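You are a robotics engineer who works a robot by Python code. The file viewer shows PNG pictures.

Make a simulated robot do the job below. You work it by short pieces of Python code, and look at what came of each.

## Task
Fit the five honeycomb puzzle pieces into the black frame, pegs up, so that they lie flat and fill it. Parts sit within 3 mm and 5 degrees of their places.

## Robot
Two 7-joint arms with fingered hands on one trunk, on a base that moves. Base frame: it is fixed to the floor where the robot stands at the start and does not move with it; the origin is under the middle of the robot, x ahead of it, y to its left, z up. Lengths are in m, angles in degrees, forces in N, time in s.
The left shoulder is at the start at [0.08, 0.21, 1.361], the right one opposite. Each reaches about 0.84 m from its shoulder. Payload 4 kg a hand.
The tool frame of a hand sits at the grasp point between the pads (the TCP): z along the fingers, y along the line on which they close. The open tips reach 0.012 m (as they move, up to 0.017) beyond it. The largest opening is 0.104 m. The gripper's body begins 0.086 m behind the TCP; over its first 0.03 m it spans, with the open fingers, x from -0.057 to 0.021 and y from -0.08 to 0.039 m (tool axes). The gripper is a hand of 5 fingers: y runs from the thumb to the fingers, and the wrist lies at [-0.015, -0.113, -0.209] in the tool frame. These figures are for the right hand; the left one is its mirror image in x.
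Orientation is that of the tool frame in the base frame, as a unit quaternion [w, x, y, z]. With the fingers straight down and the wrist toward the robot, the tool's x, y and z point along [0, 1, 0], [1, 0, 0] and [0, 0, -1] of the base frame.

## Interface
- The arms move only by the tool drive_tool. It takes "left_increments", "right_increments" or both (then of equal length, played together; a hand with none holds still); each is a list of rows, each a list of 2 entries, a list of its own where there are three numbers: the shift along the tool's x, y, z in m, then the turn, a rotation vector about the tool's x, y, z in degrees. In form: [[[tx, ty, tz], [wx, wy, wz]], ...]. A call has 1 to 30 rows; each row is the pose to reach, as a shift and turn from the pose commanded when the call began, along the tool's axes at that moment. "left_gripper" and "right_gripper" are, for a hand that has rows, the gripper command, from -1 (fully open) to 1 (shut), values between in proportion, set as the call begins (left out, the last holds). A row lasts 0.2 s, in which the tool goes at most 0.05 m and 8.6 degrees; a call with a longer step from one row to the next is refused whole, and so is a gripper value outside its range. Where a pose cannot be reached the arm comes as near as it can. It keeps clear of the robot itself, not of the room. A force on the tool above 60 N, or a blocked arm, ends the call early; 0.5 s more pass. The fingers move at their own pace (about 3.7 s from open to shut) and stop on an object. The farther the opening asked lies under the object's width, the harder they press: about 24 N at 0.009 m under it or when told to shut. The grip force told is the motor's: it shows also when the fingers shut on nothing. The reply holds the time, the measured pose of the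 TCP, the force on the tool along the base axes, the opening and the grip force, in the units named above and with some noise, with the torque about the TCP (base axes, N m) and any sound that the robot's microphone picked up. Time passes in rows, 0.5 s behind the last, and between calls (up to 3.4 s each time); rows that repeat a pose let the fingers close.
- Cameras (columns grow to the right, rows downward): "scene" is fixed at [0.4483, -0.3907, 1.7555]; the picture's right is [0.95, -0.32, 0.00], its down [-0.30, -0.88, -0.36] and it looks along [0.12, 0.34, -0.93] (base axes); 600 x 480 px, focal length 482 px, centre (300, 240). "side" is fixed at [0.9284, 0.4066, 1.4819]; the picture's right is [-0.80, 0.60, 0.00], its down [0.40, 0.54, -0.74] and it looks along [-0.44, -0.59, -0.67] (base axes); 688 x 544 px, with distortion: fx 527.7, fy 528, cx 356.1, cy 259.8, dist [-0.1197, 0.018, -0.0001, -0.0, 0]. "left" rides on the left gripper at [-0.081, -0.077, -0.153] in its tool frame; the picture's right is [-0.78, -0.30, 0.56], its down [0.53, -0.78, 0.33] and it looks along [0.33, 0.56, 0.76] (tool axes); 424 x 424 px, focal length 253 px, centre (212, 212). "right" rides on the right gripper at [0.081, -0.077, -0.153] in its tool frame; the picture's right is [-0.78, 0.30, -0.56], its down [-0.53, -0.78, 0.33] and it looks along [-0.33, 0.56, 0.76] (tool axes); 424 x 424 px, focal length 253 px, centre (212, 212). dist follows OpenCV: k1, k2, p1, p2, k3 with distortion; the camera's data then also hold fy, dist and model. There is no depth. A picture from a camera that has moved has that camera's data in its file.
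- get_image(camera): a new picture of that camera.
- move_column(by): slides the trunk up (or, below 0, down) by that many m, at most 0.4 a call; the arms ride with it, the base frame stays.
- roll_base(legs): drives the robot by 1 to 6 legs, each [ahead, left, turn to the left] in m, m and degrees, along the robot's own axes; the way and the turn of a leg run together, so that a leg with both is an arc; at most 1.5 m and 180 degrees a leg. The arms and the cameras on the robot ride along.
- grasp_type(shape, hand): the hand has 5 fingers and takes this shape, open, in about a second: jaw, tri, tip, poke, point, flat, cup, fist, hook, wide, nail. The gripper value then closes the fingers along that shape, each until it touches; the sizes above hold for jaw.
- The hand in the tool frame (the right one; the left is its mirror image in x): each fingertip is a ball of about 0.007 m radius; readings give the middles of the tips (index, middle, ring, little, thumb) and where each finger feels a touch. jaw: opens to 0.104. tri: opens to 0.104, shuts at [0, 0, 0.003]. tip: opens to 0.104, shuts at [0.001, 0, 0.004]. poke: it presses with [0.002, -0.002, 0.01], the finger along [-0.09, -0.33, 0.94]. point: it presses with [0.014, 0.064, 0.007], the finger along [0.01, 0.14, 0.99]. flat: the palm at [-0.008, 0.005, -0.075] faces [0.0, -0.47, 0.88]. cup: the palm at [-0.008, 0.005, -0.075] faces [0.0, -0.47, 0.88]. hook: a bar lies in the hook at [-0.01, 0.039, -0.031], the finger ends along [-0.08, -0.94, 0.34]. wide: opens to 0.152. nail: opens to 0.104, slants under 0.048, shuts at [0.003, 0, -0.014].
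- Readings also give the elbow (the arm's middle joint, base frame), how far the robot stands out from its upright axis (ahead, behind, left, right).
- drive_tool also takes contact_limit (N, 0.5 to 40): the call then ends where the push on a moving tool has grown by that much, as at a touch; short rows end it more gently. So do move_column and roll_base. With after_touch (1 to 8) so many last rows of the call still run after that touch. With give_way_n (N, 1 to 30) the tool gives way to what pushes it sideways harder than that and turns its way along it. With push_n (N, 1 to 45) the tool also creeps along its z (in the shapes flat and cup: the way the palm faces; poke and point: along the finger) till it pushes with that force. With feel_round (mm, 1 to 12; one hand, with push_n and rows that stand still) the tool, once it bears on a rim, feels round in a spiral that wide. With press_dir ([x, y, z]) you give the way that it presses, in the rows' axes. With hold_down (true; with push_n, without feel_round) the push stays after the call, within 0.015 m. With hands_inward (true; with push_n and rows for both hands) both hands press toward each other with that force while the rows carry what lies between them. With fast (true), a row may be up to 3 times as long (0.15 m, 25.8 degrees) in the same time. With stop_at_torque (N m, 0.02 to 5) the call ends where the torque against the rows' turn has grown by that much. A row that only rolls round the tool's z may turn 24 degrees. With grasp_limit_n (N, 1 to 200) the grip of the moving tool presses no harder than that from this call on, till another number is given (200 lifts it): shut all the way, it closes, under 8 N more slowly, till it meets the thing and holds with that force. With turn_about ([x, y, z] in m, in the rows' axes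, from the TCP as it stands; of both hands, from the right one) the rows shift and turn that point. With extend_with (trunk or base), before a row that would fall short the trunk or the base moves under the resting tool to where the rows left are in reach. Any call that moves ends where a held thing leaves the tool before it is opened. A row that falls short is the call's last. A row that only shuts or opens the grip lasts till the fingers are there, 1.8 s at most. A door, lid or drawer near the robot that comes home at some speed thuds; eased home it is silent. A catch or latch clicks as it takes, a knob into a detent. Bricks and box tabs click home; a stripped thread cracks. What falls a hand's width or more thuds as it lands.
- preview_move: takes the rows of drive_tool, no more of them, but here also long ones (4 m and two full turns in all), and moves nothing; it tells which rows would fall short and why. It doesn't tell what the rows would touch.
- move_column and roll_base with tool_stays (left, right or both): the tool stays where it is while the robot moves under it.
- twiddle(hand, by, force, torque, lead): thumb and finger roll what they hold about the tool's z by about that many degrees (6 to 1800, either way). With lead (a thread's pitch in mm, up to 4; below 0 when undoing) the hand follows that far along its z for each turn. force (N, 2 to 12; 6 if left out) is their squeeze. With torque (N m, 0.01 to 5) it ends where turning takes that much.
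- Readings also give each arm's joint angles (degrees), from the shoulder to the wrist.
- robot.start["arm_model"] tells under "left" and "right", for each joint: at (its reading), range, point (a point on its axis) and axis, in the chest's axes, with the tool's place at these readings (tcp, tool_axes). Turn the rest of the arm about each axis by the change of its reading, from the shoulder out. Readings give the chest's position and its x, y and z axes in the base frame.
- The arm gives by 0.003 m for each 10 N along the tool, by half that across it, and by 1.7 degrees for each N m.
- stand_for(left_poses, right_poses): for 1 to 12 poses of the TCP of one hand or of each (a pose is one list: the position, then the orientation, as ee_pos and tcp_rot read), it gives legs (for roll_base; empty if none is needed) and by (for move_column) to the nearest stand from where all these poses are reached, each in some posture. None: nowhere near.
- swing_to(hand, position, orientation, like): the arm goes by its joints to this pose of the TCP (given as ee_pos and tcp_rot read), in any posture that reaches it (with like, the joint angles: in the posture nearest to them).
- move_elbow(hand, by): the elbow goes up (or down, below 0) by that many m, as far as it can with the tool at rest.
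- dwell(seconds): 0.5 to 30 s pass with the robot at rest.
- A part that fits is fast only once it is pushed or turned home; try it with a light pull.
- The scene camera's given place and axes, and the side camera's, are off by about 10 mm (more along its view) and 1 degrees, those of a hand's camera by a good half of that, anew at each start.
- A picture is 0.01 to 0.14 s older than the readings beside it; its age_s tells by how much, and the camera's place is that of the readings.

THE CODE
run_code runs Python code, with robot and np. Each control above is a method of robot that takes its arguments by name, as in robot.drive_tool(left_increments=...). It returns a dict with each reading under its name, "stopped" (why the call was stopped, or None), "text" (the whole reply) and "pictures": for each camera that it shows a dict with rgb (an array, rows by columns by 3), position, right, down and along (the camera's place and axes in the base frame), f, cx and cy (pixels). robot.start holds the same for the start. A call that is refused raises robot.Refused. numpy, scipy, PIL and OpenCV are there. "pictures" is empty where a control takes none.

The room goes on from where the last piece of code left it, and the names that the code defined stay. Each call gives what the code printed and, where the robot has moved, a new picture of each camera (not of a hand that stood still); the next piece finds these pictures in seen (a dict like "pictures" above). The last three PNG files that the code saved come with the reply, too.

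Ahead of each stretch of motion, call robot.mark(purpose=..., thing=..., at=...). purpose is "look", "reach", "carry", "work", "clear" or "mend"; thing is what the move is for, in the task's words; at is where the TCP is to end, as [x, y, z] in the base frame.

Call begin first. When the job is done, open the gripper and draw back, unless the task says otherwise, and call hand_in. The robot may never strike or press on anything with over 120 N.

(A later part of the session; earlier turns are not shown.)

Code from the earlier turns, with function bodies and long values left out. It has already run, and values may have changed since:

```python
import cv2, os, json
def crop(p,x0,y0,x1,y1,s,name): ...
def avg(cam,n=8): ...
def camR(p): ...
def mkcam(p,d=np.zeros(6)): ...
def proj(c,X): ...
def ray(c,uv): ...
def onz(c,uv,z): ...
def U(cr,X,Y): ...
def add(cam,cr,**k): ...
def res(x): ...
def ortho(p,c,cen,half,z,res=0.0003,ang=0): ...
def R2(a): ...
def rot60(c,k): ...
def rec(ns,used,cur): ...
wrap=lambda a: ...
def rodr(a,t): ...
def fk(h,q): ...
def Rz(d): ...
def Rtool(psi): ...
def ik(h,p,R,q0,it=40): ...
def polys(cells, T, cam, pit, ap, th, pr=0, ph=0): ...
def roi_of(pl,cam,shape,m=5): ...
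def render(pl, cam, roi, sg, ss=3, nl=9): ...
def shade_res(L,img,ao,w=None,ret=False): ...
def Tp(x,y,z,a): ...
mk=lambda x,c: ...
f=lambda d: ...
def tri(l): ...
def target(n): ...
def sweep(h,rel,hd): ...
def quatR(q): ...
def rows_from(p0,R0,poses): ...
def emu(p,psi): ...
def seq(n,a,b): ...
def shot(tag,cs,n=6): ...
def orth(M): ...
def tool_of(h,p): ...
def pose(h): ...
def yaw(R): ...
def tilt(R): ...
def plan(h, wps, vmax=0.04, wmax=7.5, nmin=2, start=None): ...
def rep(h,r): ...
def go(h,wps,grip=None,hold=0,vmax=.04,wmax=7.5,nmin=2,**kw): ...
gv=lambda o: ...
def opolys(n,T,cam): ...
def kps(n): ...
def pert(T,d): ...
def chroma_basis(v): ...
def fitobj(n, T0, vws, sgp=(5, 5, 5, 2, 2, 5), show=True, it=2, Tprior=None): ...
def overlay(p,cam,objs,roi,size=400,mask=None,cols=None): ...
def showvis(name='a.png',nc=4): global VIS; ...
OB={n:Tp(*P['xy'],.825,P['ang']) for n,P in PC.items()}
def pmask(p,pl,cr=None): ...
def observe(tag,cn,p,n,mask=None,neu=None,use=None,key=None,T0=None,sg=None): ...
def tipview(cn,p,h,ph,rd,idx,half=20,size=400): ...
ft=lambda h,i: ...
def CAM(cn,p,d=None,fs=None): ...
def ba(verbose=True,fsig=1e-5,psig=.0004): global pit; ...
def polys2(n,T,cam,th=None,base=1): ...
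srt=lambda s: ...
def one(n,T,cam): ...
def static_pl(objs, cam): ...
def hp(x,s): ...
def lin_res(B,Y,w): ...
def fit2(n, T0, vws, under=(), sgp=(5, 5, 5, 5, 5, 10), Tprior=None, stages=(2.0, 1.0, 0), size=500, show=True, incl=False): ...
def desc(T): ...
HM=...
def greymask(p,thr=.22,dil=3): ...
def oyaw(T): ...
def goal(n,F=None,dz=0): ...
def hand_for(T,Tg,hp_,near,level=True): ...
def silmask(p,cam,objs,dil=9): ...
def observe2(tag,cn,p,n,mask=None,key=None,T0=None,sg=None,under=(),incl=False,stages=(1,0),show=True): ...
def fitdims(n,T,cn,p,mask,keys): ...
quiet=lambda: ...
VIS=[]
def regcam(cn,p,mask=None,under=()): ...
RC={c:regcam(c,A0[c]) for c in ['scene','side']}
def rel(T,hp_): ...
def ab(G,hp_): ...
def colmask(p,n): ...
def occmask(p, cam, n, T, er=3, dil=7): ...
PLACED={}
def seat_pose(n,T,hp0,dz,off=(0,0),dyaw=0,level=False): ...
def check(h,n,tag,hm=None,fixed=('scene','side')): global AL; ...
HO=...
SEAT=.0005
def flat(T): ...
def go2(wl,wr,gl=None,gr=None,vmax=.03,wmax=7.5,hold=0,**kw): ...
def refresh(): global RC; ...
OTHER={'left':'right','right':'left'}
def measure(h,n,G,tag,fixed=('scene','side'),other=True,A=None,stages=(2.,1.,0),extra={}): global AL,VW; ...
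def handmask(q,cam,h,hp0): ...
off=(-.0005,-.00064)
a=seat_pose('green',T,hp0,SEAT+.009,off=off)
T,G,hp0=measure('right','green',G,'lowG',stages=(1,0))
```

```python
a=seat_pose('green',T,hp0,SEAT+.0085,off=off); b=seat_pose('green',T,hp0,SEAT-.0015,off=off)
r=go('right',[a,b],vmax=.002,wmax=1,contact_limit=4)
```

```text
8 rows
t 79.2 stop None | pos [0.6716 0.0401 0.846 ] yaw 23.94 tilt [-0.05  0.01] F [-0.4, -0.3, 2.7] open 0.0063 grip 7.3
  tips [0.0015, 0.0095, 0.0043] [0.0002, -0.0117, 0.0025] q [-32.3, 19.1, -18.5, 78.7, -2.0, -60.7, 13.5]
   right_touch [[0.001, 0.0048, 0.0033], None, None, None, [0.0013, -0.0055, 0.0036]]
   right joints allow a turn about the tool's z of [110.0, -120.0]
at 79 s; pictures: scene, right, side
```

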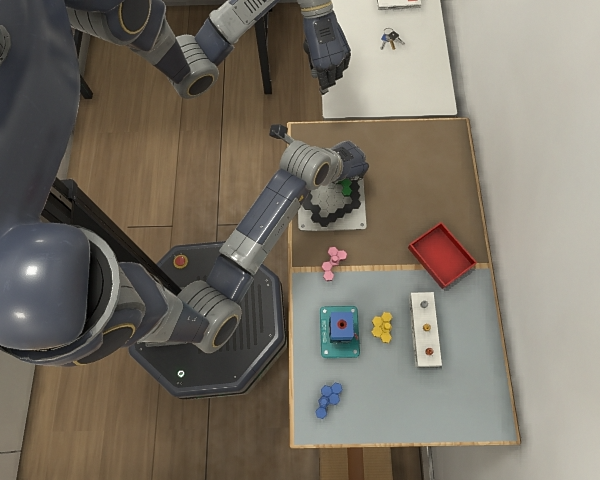

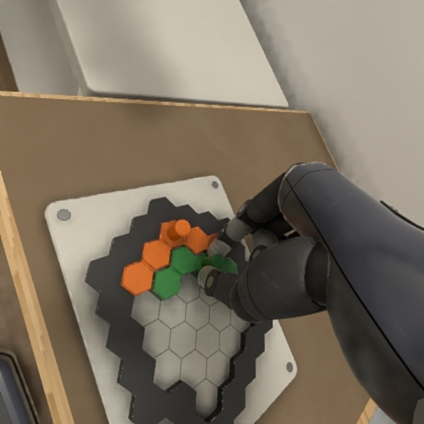

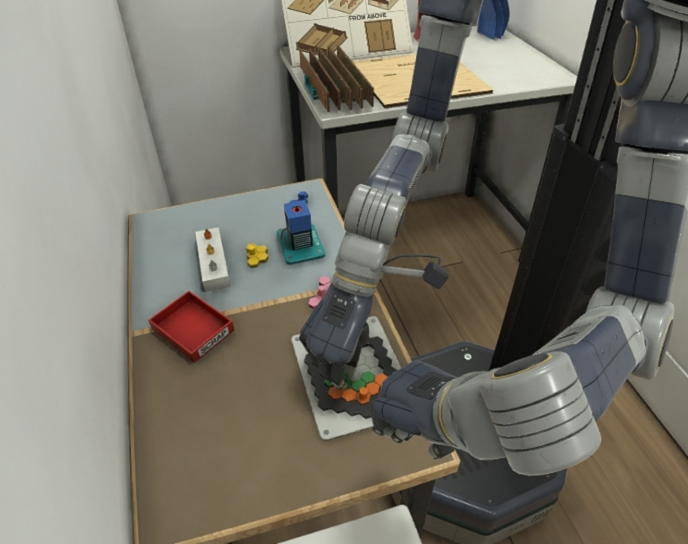

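```python
T,G,hp0=measure('right','green',G,'inG',stages=(1,0))
crop(AL['right'],110,200,270,330,7,'b.png')
```

```text
hand [0.6716 0.0401 0.846 ] 23.94 pred pos [671.17  38.63 831.65] yaw -49.07 tilt [1.6  1.33]
green pos [673.91  37.21 830.67] yaw -50.41 tilt [-0.11  3.46] sd [0.21 0.11 0.4  0.13 0.44 0.13]
green pos [672.66  38.03 832.69] yaw -49.54 tilt [-0.05  0.82] sd [0.07 0.08 0.14 0.37 0.29 0.14]
green pos [672.12  38.59 832.67] yaw -49.16 tilt [-1.21  0.93] sd [0.1  0.12 0.23 0.58 0.59 0.28]
goal pos [673.03  39.42 833.15] yaw -49.10 tilt [0. 0.]
cell errors mm [[-0.38, -1.4, -0.46], [-0.29, -1.15, -0.65], [-0.26, -1.3, -0.69], [-0.49, -1.5, -0.24], [-0.64, -1.44, 0.03]] mean [-0.41 -1.36 -0.4 ]
at 79 s; pictures: m_inG.png, b.png
```

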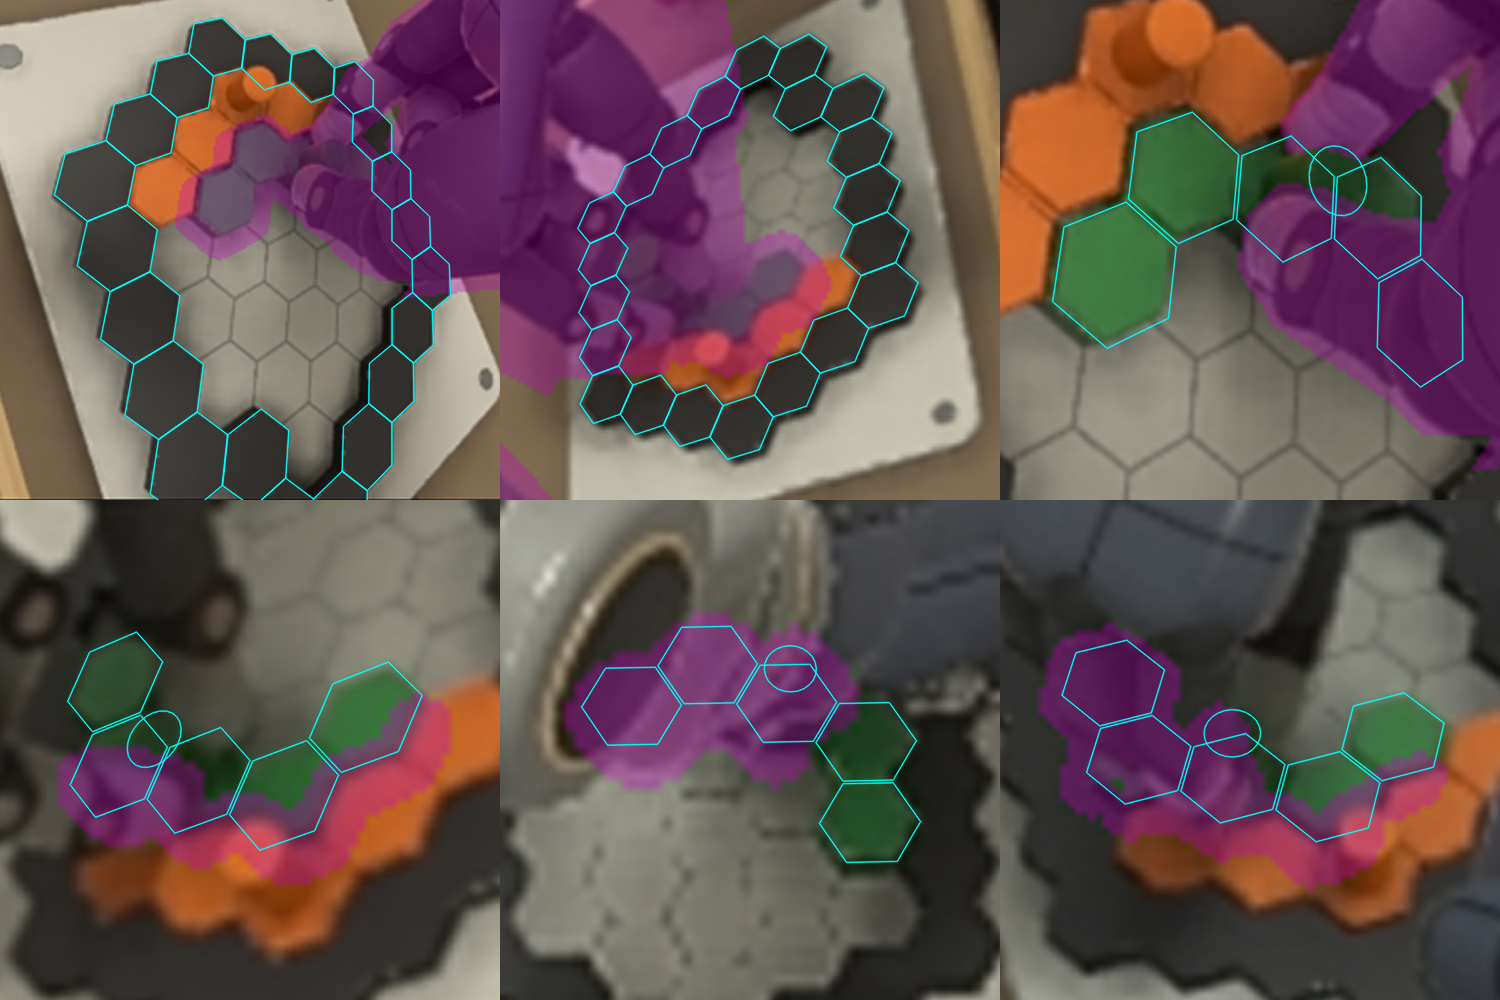

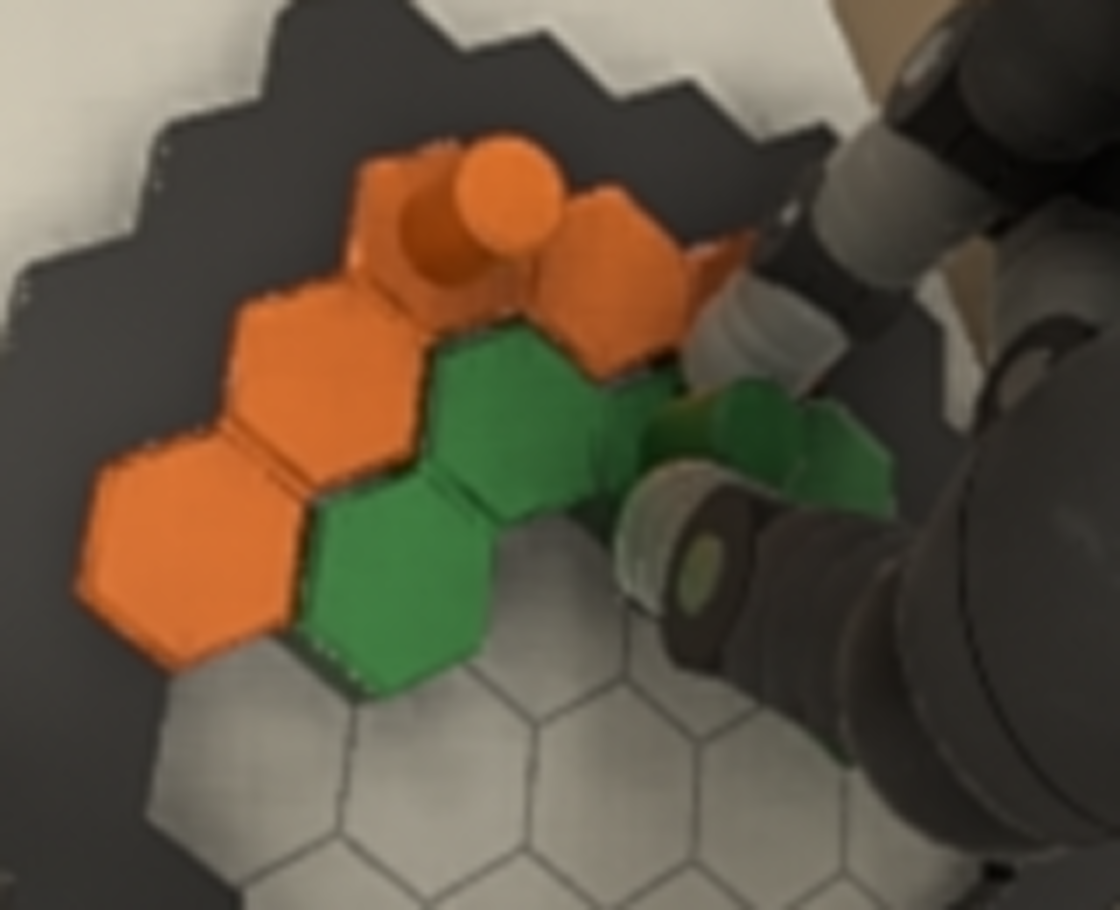

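```python
p0,R0=pose('right'); y0=yaw(R0); pn=p0+[.0014,.0024,.0003]
robot.mark(purpose='work',thing='green puzzle piece',at=pn.tolist())
r=go('right',[(pn,y0,R0)],vmax=.0015,hold=2)
```

```text
4 rows
t 80.1 stop None | pos [0.6741 0.0427 0.847 ] yaw 23.93 tilt [-0.08 -0.04] F [-1.1, -1.7, 4.0] open 0.0059 grip 7.8
  tips [0.0015, 0.0095, 0.0043] [0.0002, -0.0117, 0.0025] q [-32.6, 19.7, -18.6, 78.1, -2.0, -60.8, 13.8]
   left_mean force [0.09, -0.14, -0.25]
   right_mean force [-1.3, -1.46, 2.3]
   right_touch [[0.0012, 0.005, 0.0045], None, None, None, [-0.0003, -0.0068, 0.0032]]
   right joints allow a turn about the tool's z of [100.0, -110.0]
at 80 s; pictures: scene, side
```

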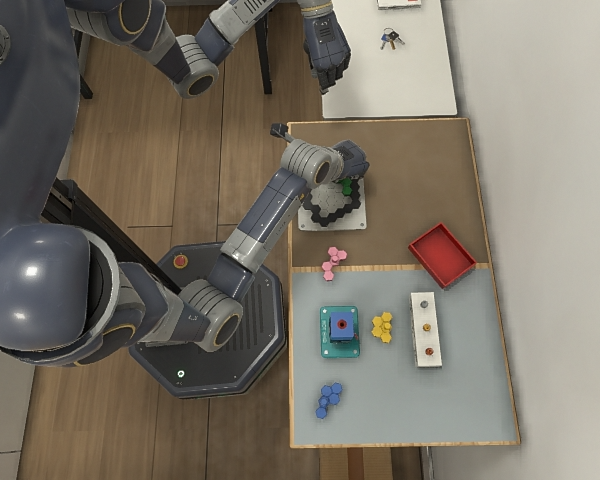

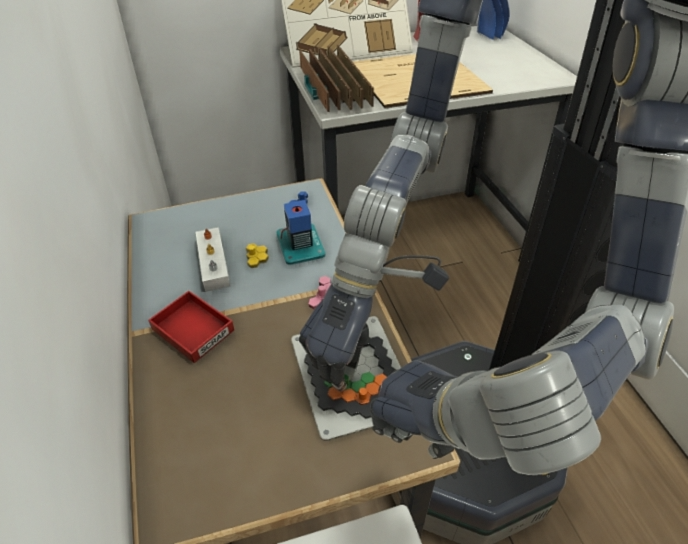

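```python
def occmask2(p,cam,n,T,objs,dil=5):
    # like occmask, but only where the piece should be visible among its neighbours
    pl,nl=static_pl([(n,T)]+objs,cam); roi=roi_of(one(n,T,cam),cam,p['rgb'].shape,4); L=render(pl,cam,roi,.6,1,nl)
    m=np.zeros(p['rgb'].shape[:2],np.uint8); m[roi[1]:roi[3],roi[0]:roi[2]]=L[4:12].sum(0)>.9
    m&=1-cv2.dilate(colmask(p,n),cv2.getStructuringElement(cv2.MORPH_CROSS,(3,3)))
    return cv2.dilate(m,cv2.getStructuringElement(cv2.MORPH_ELLIPSE,(dil+2,dil+2)))
def check(ns,tag,hands=('left','right'),fixed=('scene','side'),masks=None,A=None,update=True,near=None):
    global AL,VIS
    A=A or shot(tag,['left','right',*fixed],8); AL=A; masks=masks or HO; cs={}
    for n in ns: PLACED.setdefault(n,goal(n,dz=SEAT))
    for h in hands:
        p=A[h]; m=masks[h].copy()
        if near and near!=h: m|=handmask(p,CAM(h,p),near,tool_of(near,A[near]))
        with quiet(): cs[h]=regcam(h,p,m|silmask(p,CAM(h,p),list(PLACED.items()),5),under=list(PLACED.items()))
    VIS=[]; cs.update({c:RC[c] for c in fixed}); out={}
    for n in ns:
        T0=PLACED[n]; und=[('frame',OB['frame'])]+[(k,v) for k,v in PLACED.items() if k!=n]
        vw=[(c,A[c],cam,occmask2(A[c],cam,n,T0,und)|(masks[c] if c in masks else 0),1) for c,cam in cs.items()]
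        T=fit2(n,T0,vw,under=und,stages=(.7,0),incl=True,show=n==ns[0]); out[n]=T
        g=goal(n,dz=SEAT); K=kps(n)[:5]; e=(K@T[0].T+T[1]-K@g[0].T-g[1])*1000
        print('  dyaw %.2f'%wrap(oyaw(T)-oyaw(g)),'cell errors mm',e.round(2).tolist(),'mean',e.mean(0).round(2))
        if update: PLACED[n]=flat(T)
    showvis(f'c_{tag}.png'); return out
out=check(['green','orange'],'snugG',masks={'left':HO['left'],'right':HM['right']},near='right')
crop(AL['right'],110,200,270,330,7,'b.png')
```

```text
green pos [673.6   39.63 832.55] yaw -48.77 tilt [-0.9   0.34] sd [0.06 0.03 0.11 0.28 0.18 0.05]
  dyaw 0.33 cell errors mm [[0.57, 0.2, -0.61], [0.51, 0.01, -1.19], [0.49, 0.13, -0.9], [0.65, 0.28, -0.31], [0.76, 0.24, -0.3]] mean [ 0.6   0.17 -0.66]
orange pos [666.51  74.05 833.19] yaw -108.74 tilt [-0.14  0.08] sd [0.03 0.03 0.06 0.16 0.11 0.05]
  dyaw 0.35 cell errors mm [[-0.01, 0.78, 0.04], [0.18, 0.94, 0.15], [0.08, 0.86, 0.09], [0.02, 0.66, -0.01], [0.04, 0.54, -0.05]] mean [0.06 0.76 0.04]
at 80 s; pictures: c_snugG.png, b.png
```

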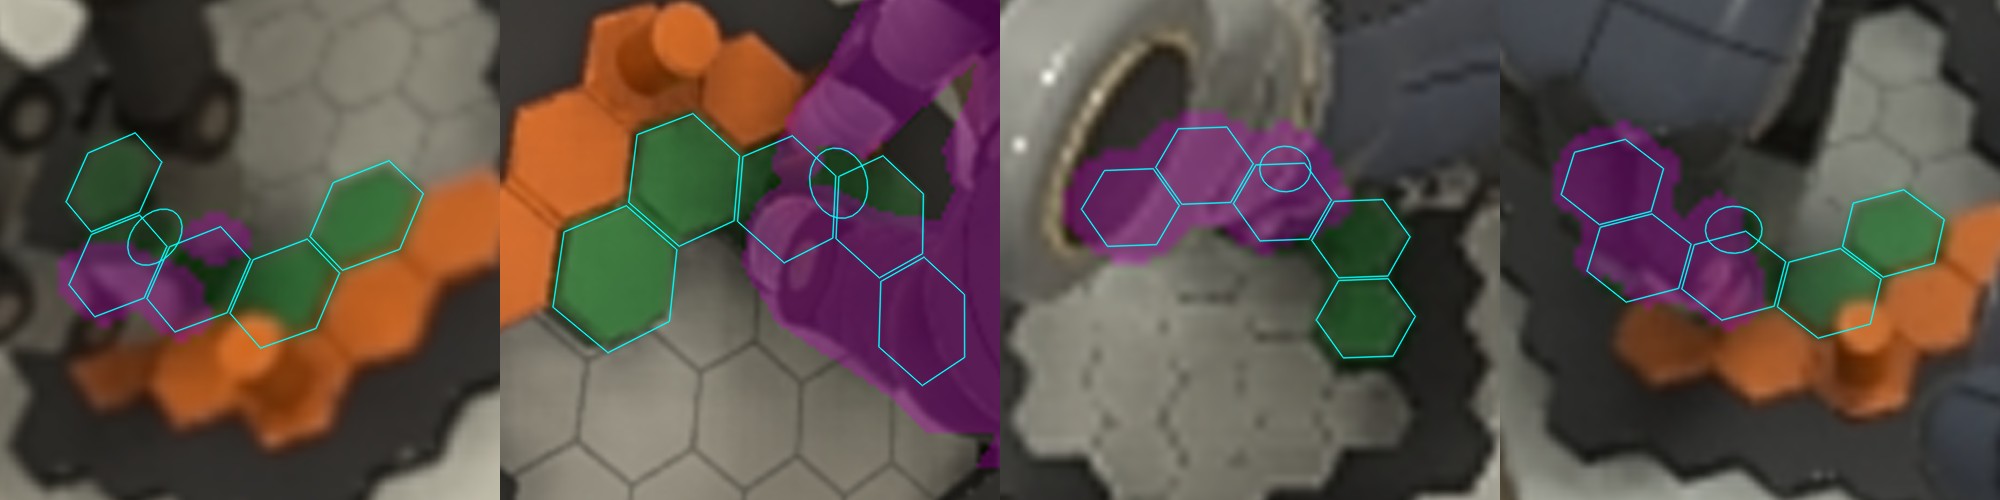

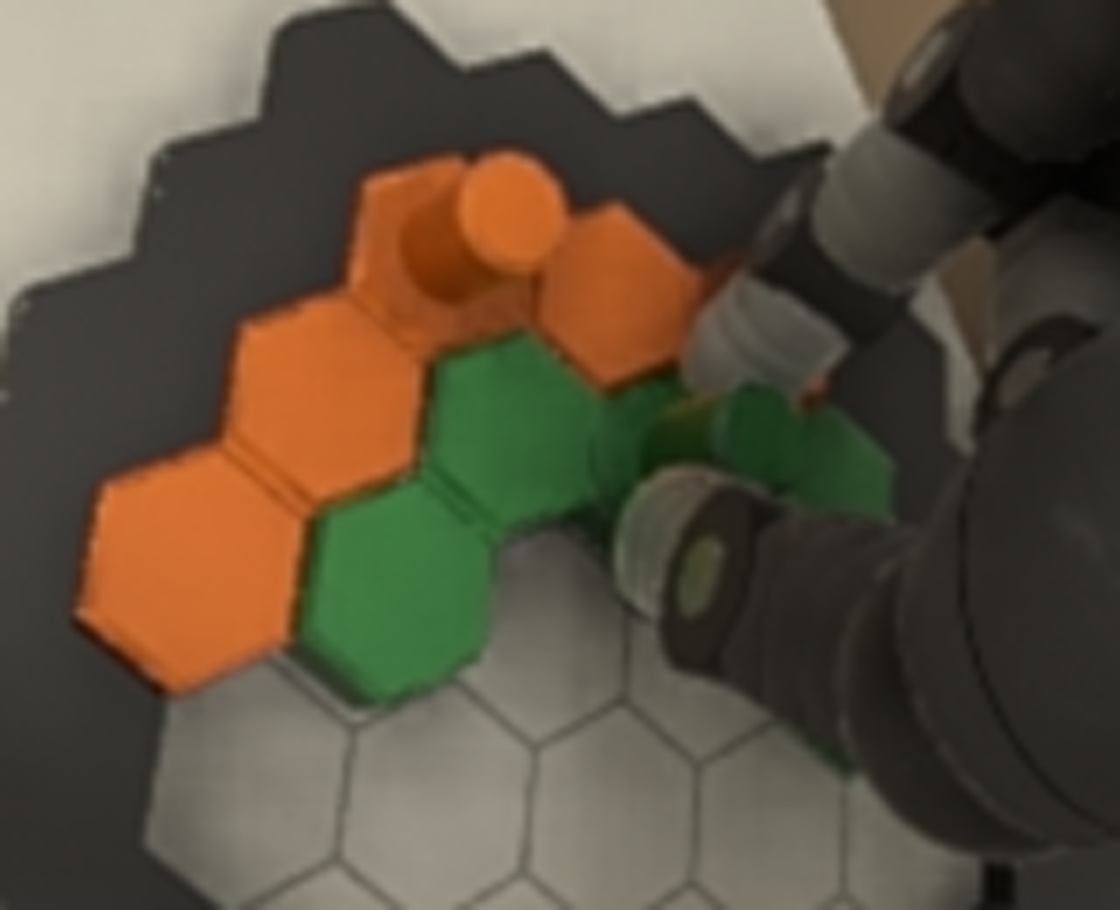

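```python
def release_go(h,wps,o=.028,pre=True,**kw):
    rows=plan(h,wps,**kw); rows=[[[0,0,0],[0,0,0]],[[0,0,-.0005],[0,0,0]],[[0,0,-.002],[0,0,0]]]+rows
    pv=robot.preview_move(**{h+'_increments':rows})['text']
    if not pv.startswith('every row'): print(pv); return None
    r=robot.drive_tool(**{h+'_increments':rows,h+'_gripper':gv(o)}); print(len(rows),'rows'); rep(h,r); return r
p0,R0=pose('right'); y0=yaw(R0); tp=np.r_[OB['pink'][1][:2],.872]
robot.mark(purpose='clear',thing='green puzzle piece',at=(p0+[0,0,.035]).tolist())
r=release_go('right',[(p0+[0,0,.035],y0)],vmax=.02)
robot.mark(purpose='reach',thing='pink puzzle piece',at=[*tp[:2],.8435])
wp=[(tp+[.01,.025,.014],100),(tp,110)]
pv=robot.preview_move(right_increments=plan('right',wp+[(tp-[0,0,.03],110)],.03))['text']; print(pv)
if pv.startswith('every row'): r=go('right',wp,vmax=.03)
```

```text
5 rows
t 82.4 stop None | pos [0.6739 0.0413 0.8807] yaw 23.93 tilt [-0.19  0.16] F [-0.1, 0.2, 0.4] open 0.027 grip 0.0
  tips [0.0011, 0.0212, 0.004] [0.0004, -0.022, 0.0029] q [-32.5, 21.3, -18.4, 82.8, -1.3, -67.0, 13.3]
   right joints allow a turn about the tool's z of [120.0, -120.0]
every row is in reach
right fingertips at the last pose, as now bent (base frame): [[0.589, -0.111, 0.838], [0.605, -0.132, 0.89], [0.622, -0.129, 0.897], [0.632, -0.126, 0.904], [0.603, -0.151, 0.839]]
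13 rows
t 85.4 stop None | pos [ 0.5944 -0.1315  0.8721] yaw 109.70 tilt [0.   0.31] F [0.2, 0.3, -0.4] open 0.027 grip 0.1
  tips [0.0011, 0.0212, 0.004] [0.0004, -0.022, 0.0029] q [0.3, 23.7, -17.2, 77.7, 44.5, -108.8, -98.0]
   right joints allow a turn about the tool's z of [190.0, -120.0]
at 85 s; pictures: scene, right, side
```

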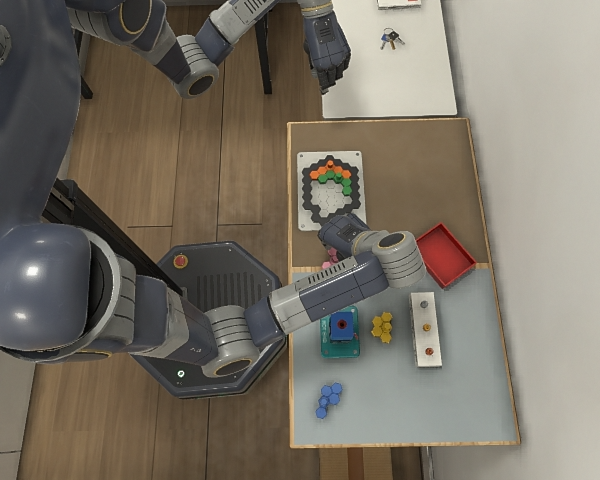

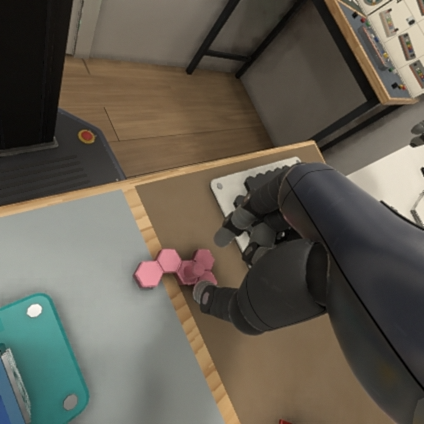

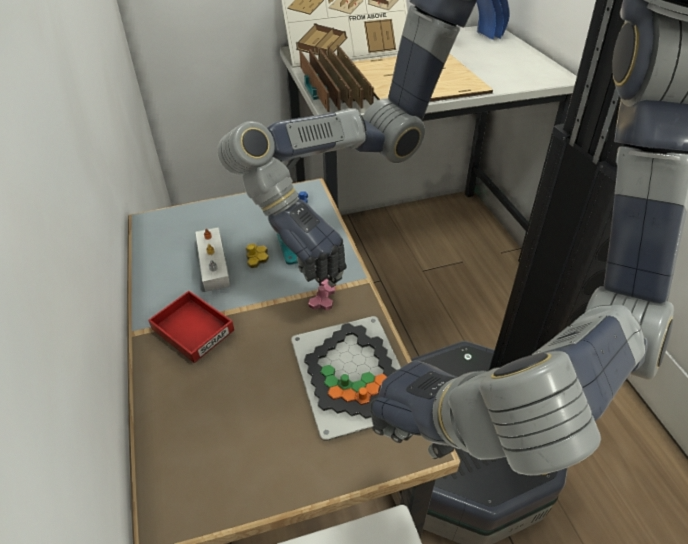

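```python
A9=shot('preP',['right','left','side'],8); p=A9['right']; print(pose('right')[0]); VIS=[]
T=fit2('pink',OB['pink'],[('right',p,CAM('right',p),HO['right'],1)],sgp=(3,3,.3,.2,.2,3)); print(desc(OB['pink'])); showvis('p.png')
out=check(['green'],'setG',hands=('left',),fixed=('side',),A=A9,update=False)
```

```text
[ 0.5944 -0.1315  0.8721]
pink pos [ 595.25 -130.69  827.68] yaw 17.91 tilt [ 0.08 -0.3 ] sd [0.05 0.1  0.2  0.15 0.16 0.07]
pos [ 596.96 -131.09  828.14] yaw 18.02 tilt [0. 0.]
green pos [673.36  40.18 833.38] yaw -49.54 tilt [-0.66 -0.08] sd [0.04 0.08 0.12 0.19 0.23 0.13]
  dyaw -0.44 cell errors mm [[0.33, 0.76, 0.22], [0.42, 1.01, -0.14], [0.45, 0.86, 0.1], [0.21, 0.66, 0.35], [0.07, 0.71, 0.25]] mean [0.3  0.8  0.16]
at 85 s; pictures: p.png, c_setG.png
```

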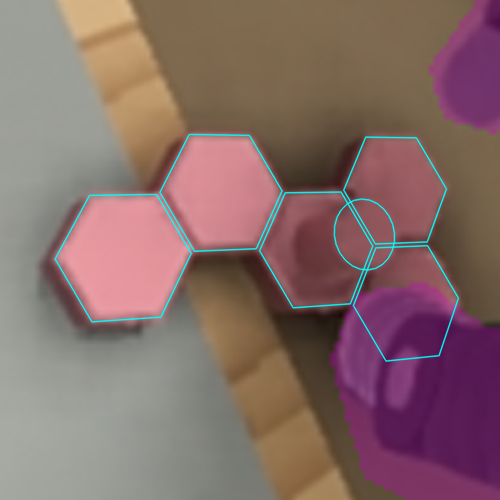

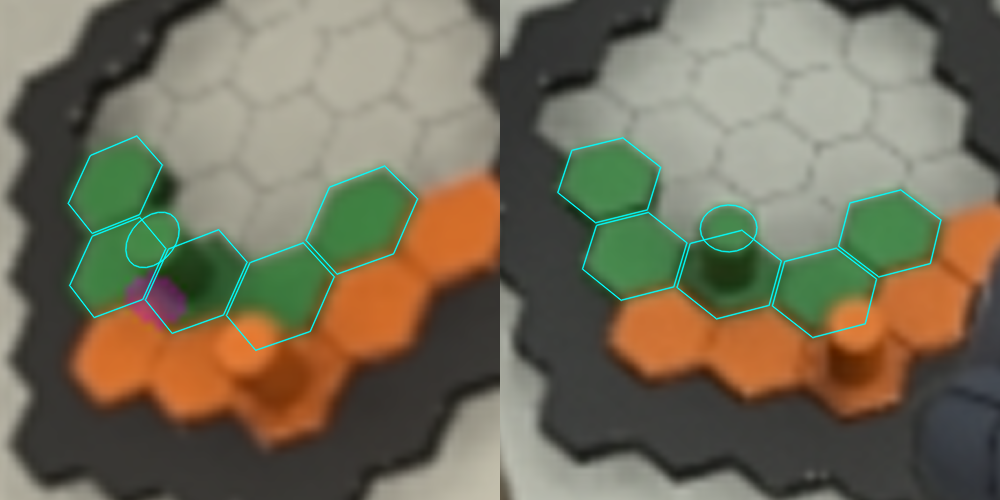

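```python
Tpk=T; PLACED['green']=(goal('green')[0],goal('green',dz=SEAT)[1]+[.0004,.00055,0])
tp=np.array([.595,-.1308,.8432])
robot.mark(purpose='reach',thing='pink puzzle piece',at=tp.tolist())
r=go('right',[(tp,109.8)],vmax=.012)
e=pose('right')[0]-tp
if np.abs(e).max()<.002:
    r=robot.drive_tool(right_increments=[[[0,0,0],[0,0,0]]],right_gripper=1,grasp_limit_n=8); rep('right',r)
```

```text
4 rows
t 86.5 stop None | pos [ 0.5946 -0.1297  0.8426] yaw 109.64 tilt [-0.3  -0.34] F [-0.1, -0.9, 0.2] open 0.027 grip 0.1
  tips [0.0011, 0.0212, 0.004] [0.0004, -0.022, 0.0029] q [0.0, 22.9, -17.9, 73.4, 43.0, -104.7, -100.8]
   right joints allow a turn about the tool's z of [200.0, -110.0]
t 88.2 stop None | pos [ 0.5949 -0.1297  0.8428] yaw 109.64 tilt [-0.22 -0.32] F [-0.2, -0.3, 0.4] open 0.0077 grip 8.2
  tips [0.0001, 0.0102, 0.0037] [-0.0003, -0.0123, 0.0027] q [0.0, 22.8, -17.9, 73.4, 43.0, -104.6, -100.8]
   left_mean force [-0.08, -0.09, 0.26]
   right_mean force [0.06, -0.07, 0.09]
   right_touch [[0.0, 0.0059, 0.0044], None, None, None, [-0.0007, -0.006, 0.0035]]
   right joints allow a turn about the tool's z of [200.0, -110.0]
at 88 s; pictures: scene, right, side
```

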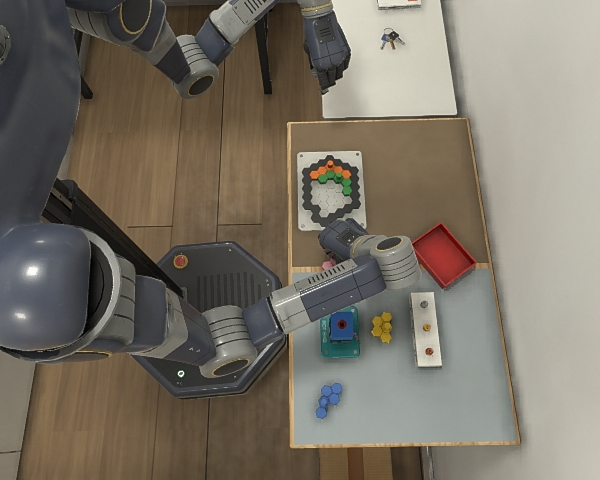

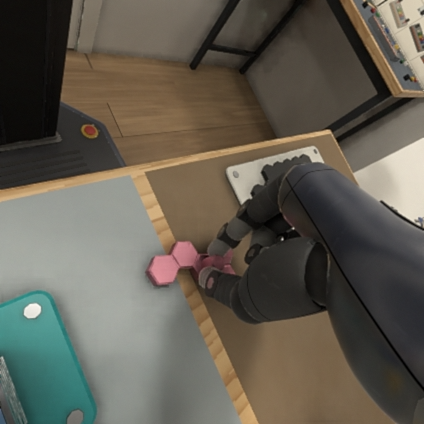

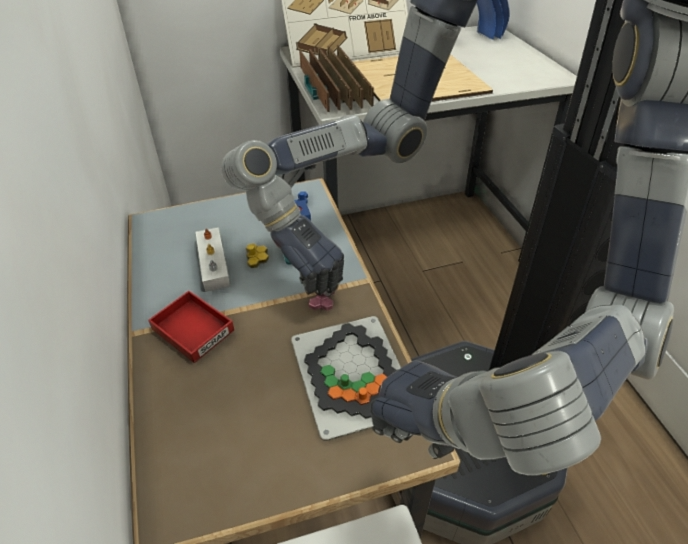

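```python
A10=shot('gripP',['right'],8); p=A10['right']
T=fit2('pink',Tpk,[('right',p,CAM('right',p),HM['right'],1)],sgp=(2,2,.5,1,1,5),size=800); showvis('g2.png')
hp0=tool_of('right',p); G=rel(T,hp0); print(G[1])
pn,yn,Rn=hand_for(T,goal('pink',dz=SEAT+.013),hp0,-17,False); print(pn,yn); p0=hp0[0]
wp=[(p0+[0,0,.03],107),((p0+pn)/2+[0,0,.04],45),(pn+[0,-.001,.018],yn+2),(pn,yn)]
print(robot.preview_move(right_increments=plan('right',wp,.025))['text'])
```

```text
pink pos [ 595.67 -128.36  825.85] yaw 19.60 tilt [-1.04 -0.62] sd [0.07 0.13 0.24 0.29 0.3  0.1 ]
[-0.0013  0.001   0.0169]
[0.6595 0.0033 0.8631] -19.060875854344545
every row is in reach
right fingertips at the last pose, as now bent (base frame): [[0.67, 0.001, 0.86], [0.654, -0.003, 0.917], [0.646, -0.019, 0.925], [0.642, -0.029, 0.93], [0.649, 0.007, 0.861]]
at 88 s; pictures: scene, side, g2.png
```

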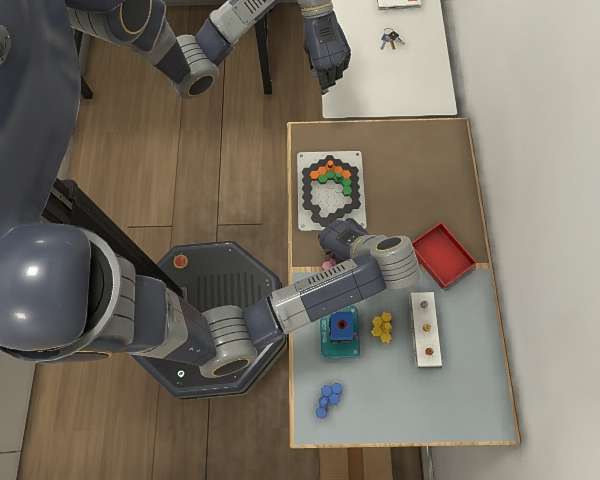

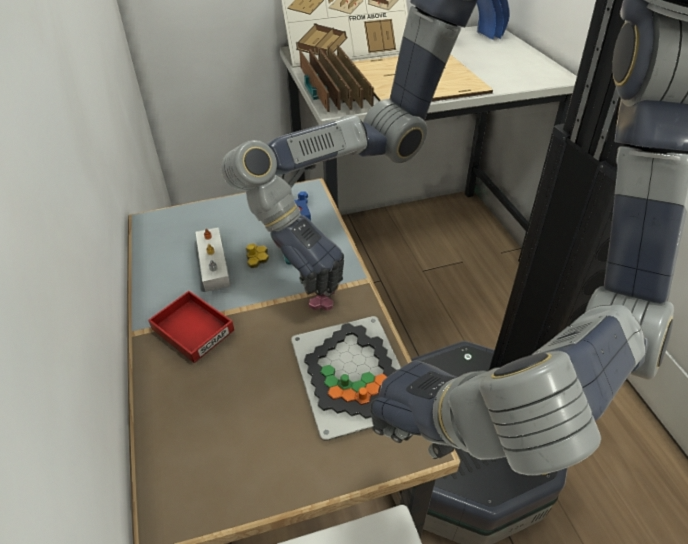

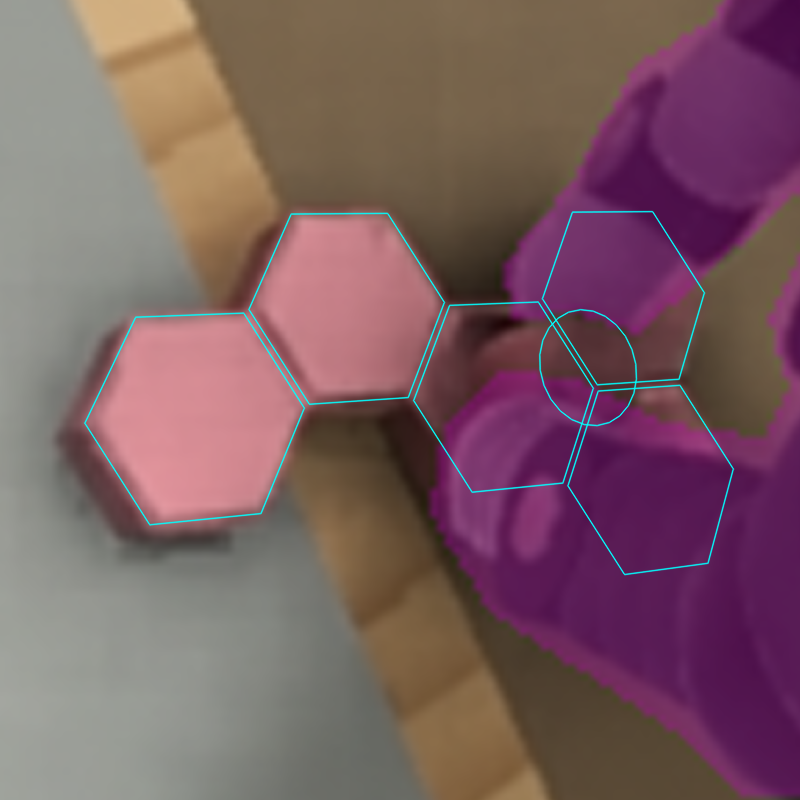

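```python
def fixz(T,cam,z):
    d=T[1]-cam['t']; return (Rz(oyaw(T)),cam['t']+d*(z-cam['t'][2])/d[2])
T=fixz(T,CAM('right',p),.8277); G=rel(T,hp0); print(G[1])
pn,yn,Rn=hand_for(T,goal('pink',dz=SEAT+.0125),hp0,-17,False); pn=pn+[-.001,0,0]
wp=[(p0+[0,0,.03],107),((p0+pn)/2+[0,0,.04],45),(pn+[0,-.001,.018],yn+2),(pn,yn)]
robot.mark(purpose='carry',thing='pink puzzle piece',at=(pn-[0,0,.0125]).tolist())
r=go('right',wp,vmax=.025)
```

```text
[-0.0004  0.0002  0.0151]
23 rows
t 93.2 stop None | pos [0.661  0.0021 0.8606] yaw -18.76 tilt [0.15 0.15] F [0.6, 0.3, -0.5] open 0.0087 grip 7.6
  tips [0.0001, 0.0102, 0.0037] [0.0002, -0.0122, 0.0018] q [-37.3, 20.7, -22.8, 80.1, -25.0, -82.1, 63.7]
   right_touch [[-0.0005, 0.0063, 0.004], None, None, None, [0.0004, -0.0057, 0.0033]]
   right joints allow a turn about the tool's z of [110.0, -190.0]
at 93 s; pictures: scene, right, side
```

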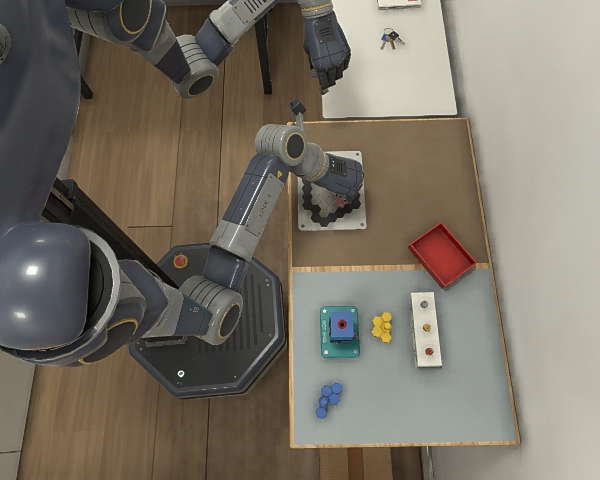

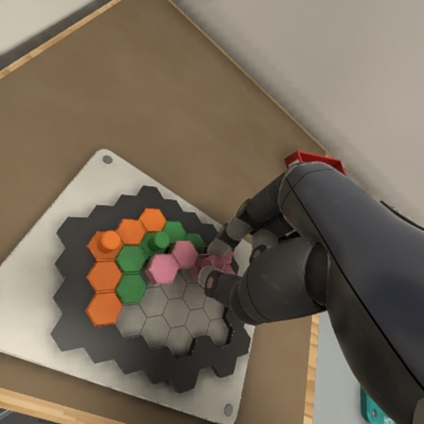

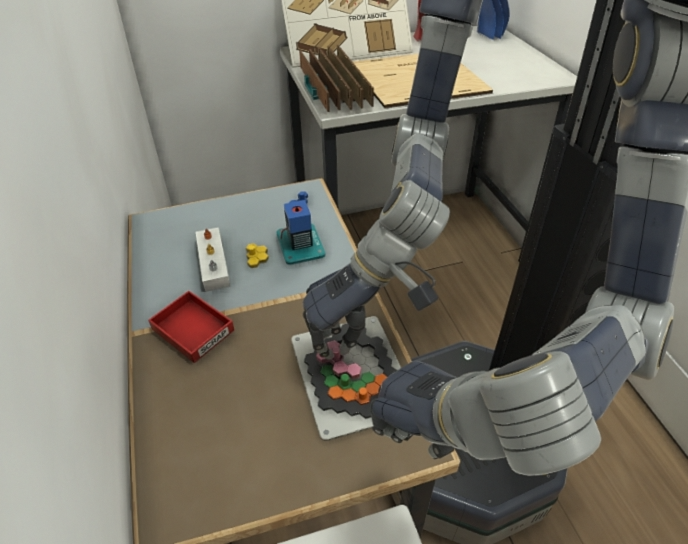

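```python
T,G,hp0=measure('right','pink',G,'hovP')
```

```text
hand [0.661  0.0021 0.8606] -18.76 pred pos [661.12   1.68 845.5 ] yaw -108.79 tilt [-0.26  0.22]
pink pos [660.32   1.76 846.73] yaw -109.86 tilt [2.13 0.2 ] sd [0.09 0.12 0.21 0.18 0.32 0.1 ]
pink pos [660.3    1.93 847.1 ] yaw -109.65 tilt [2.08 0.04] sd [0.05 0.06 0.09 0.13 0.26 0.08]
pink pos [660.79   1.85 847.72] yaw -108.52 tilt [1.17 1.33] sd [0.1  0.12 0.17 0.3  0.52 0.21]
goal pos [660.01   1.81 833.15] yaw -109.10 tilt [0. 0.]
cell errors mm [[0.29, 0.12, 13.94], [0.13, -0.01, 13.49], [0.11, 0.18, 14.2], [0.46, 0.05, 13.69], [0.62, 0.18, 14.14]] mean [ 0.32  0.11 13.89]
at 93 s; pictures: m_hovP.png
```

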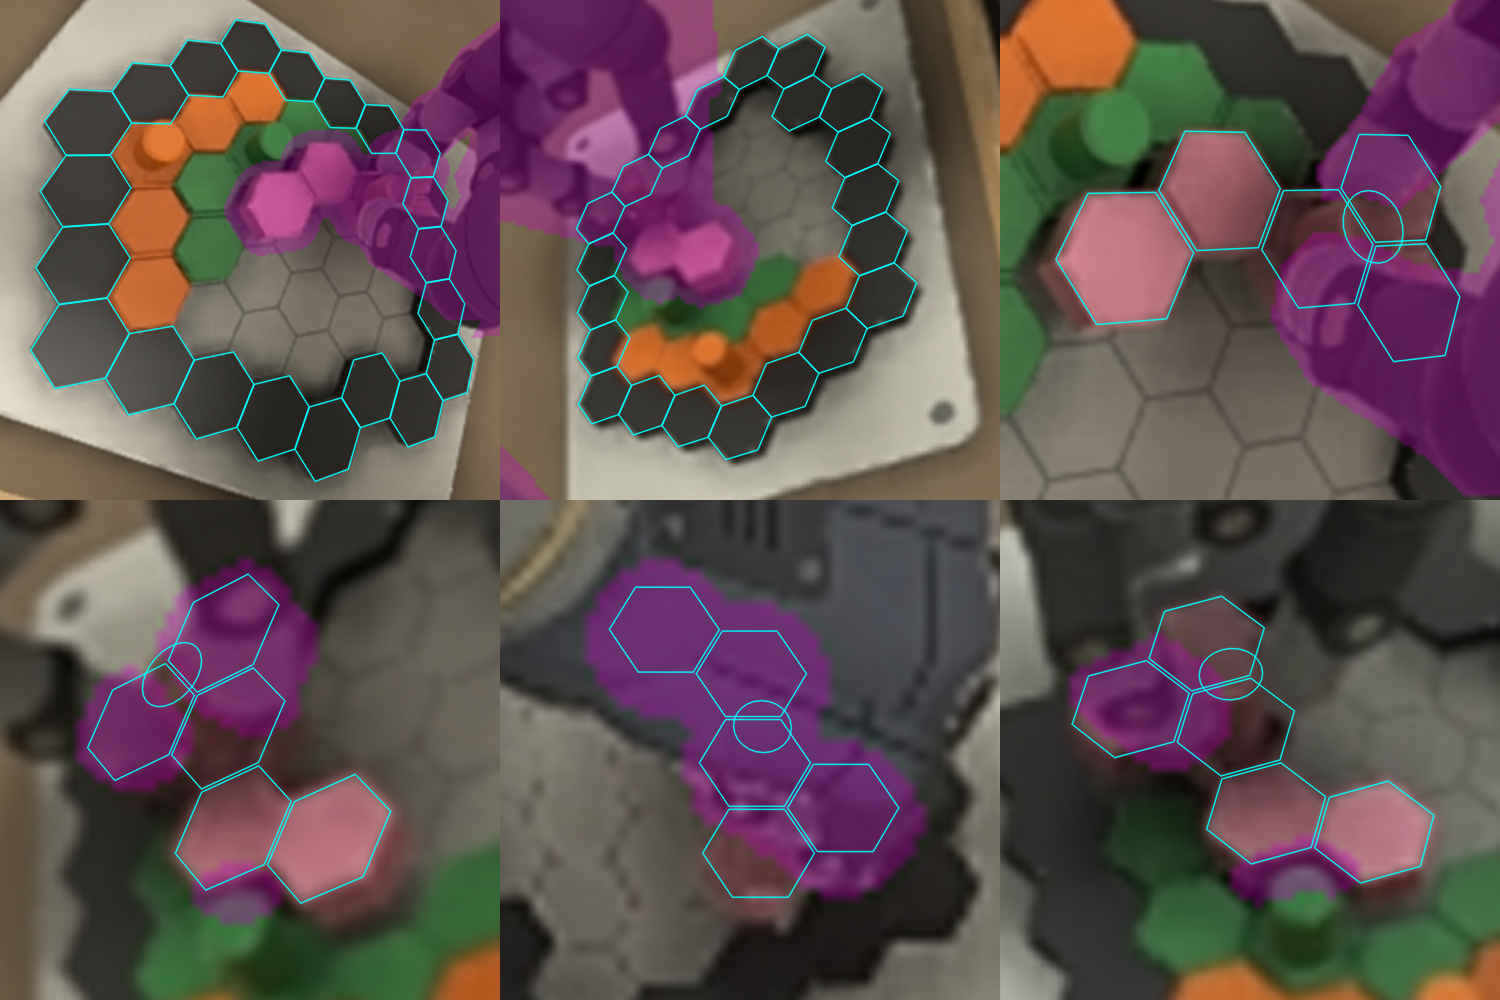

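```python
off=(0.0,.0002)
a=seat_pose('pink',T,hp0,SEAT+.009,off=off,dyaw=-.15); b=seat_pose('pink',T,hp0,SEAT-.0015,off=off,dyaw=-.15)
r=go('right',[a,b],vmax=.002,wmax=1,contact_limit=4)
```

```text
10 rows
t 95.5 stop None | pos [0.6597 0.0024 0.8478] yaw -18.79 tilt [0.14 0.21] F [-0.8, 0.4, 2.7] open 0.0094 grip 7.5
  tips [0.0001, 0.0102, 0.0037] [0.0002, -0.0122, 0.0018] q [-37.3, 20.0, -22.9, 78.2, -25.5, -79.8, 65.0]
   right_touch [[-0.0002, 0.0054, 0.0038], None, None, None, [0.0001, -0.0061, 0.002]]
   right joints allow a turn about the tool's z of [100.0, -180.0]
at 95 s; pictures: scene, right, side
```

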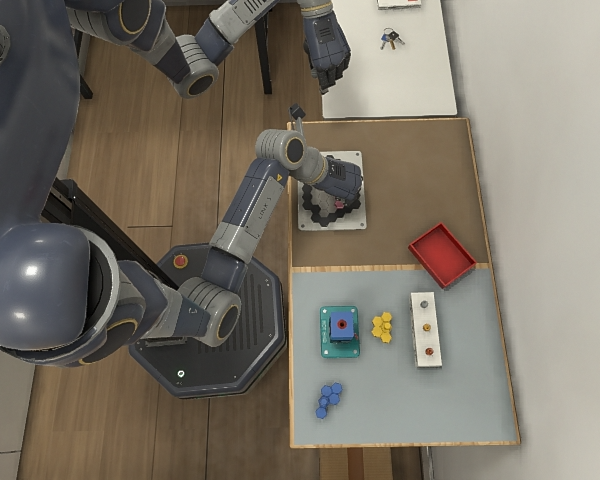

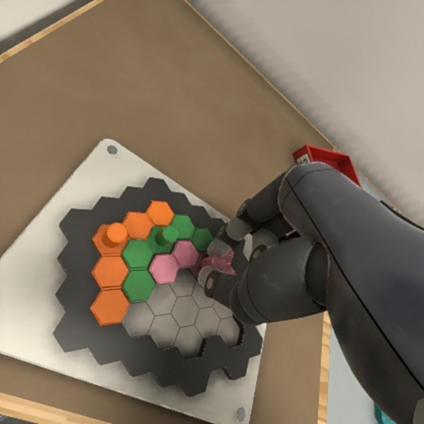

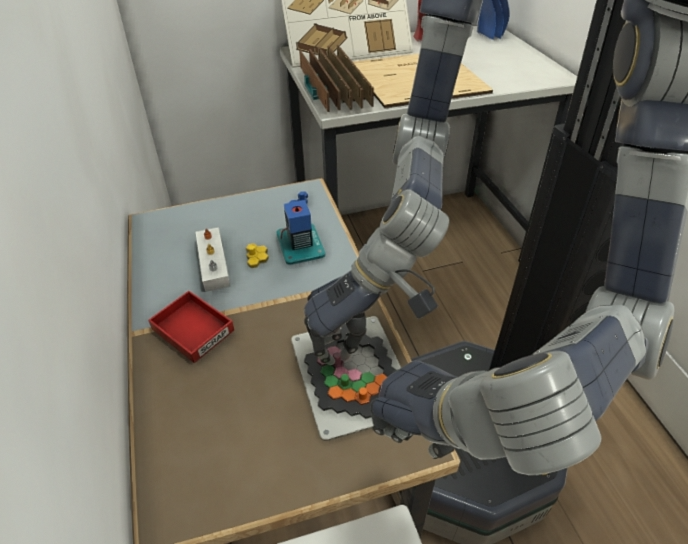

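```python
T,G,hp0=measure('right','pink',G,'inP',stages=(1,0),fixed=('side',))
crop(AL['right'],80,190,260,350,6,'b.png')
```

```text
hand [0.6597 0.0024 0.8478] -18.79 pred pos [659.03   2.27 834.39] yaw -109.69 tilt [ 2.08 -0.02]
pink pos [660.05   1.03 831.86] yaw -109.46 tilt [0.08 1.56] sd [0.08 0.1  0.19 0.19 0.38 0.1 ]
pink pos [659.74   1.53 832.83] yaw -109.44 tilt [0.66 0.93] sd [0.06 0.07 0.12 0.16 0.31 0.09]
pink pos [659.83   1.27 833.2 ] yaw -109.32 tilt [-1.81 -0.16] sd [0.15 0.25 0.3  0.37 0.92 0.31]
goal pos [660.01   1.81 833.15] yaw -109.10 tilt [0. 0.]
cell errors mm [[-0.27, -0.28, -0.32], [-0.36, -0.35, -0.22], [-0.38, -0.24, 0.06], [-0.16, -0.32, -0.7], [-0.07, -0.24, -0.8]] mean [-0.25 -0.29 -0.4 ]
at 95 s; pictures: m_inP.png, b.png
```

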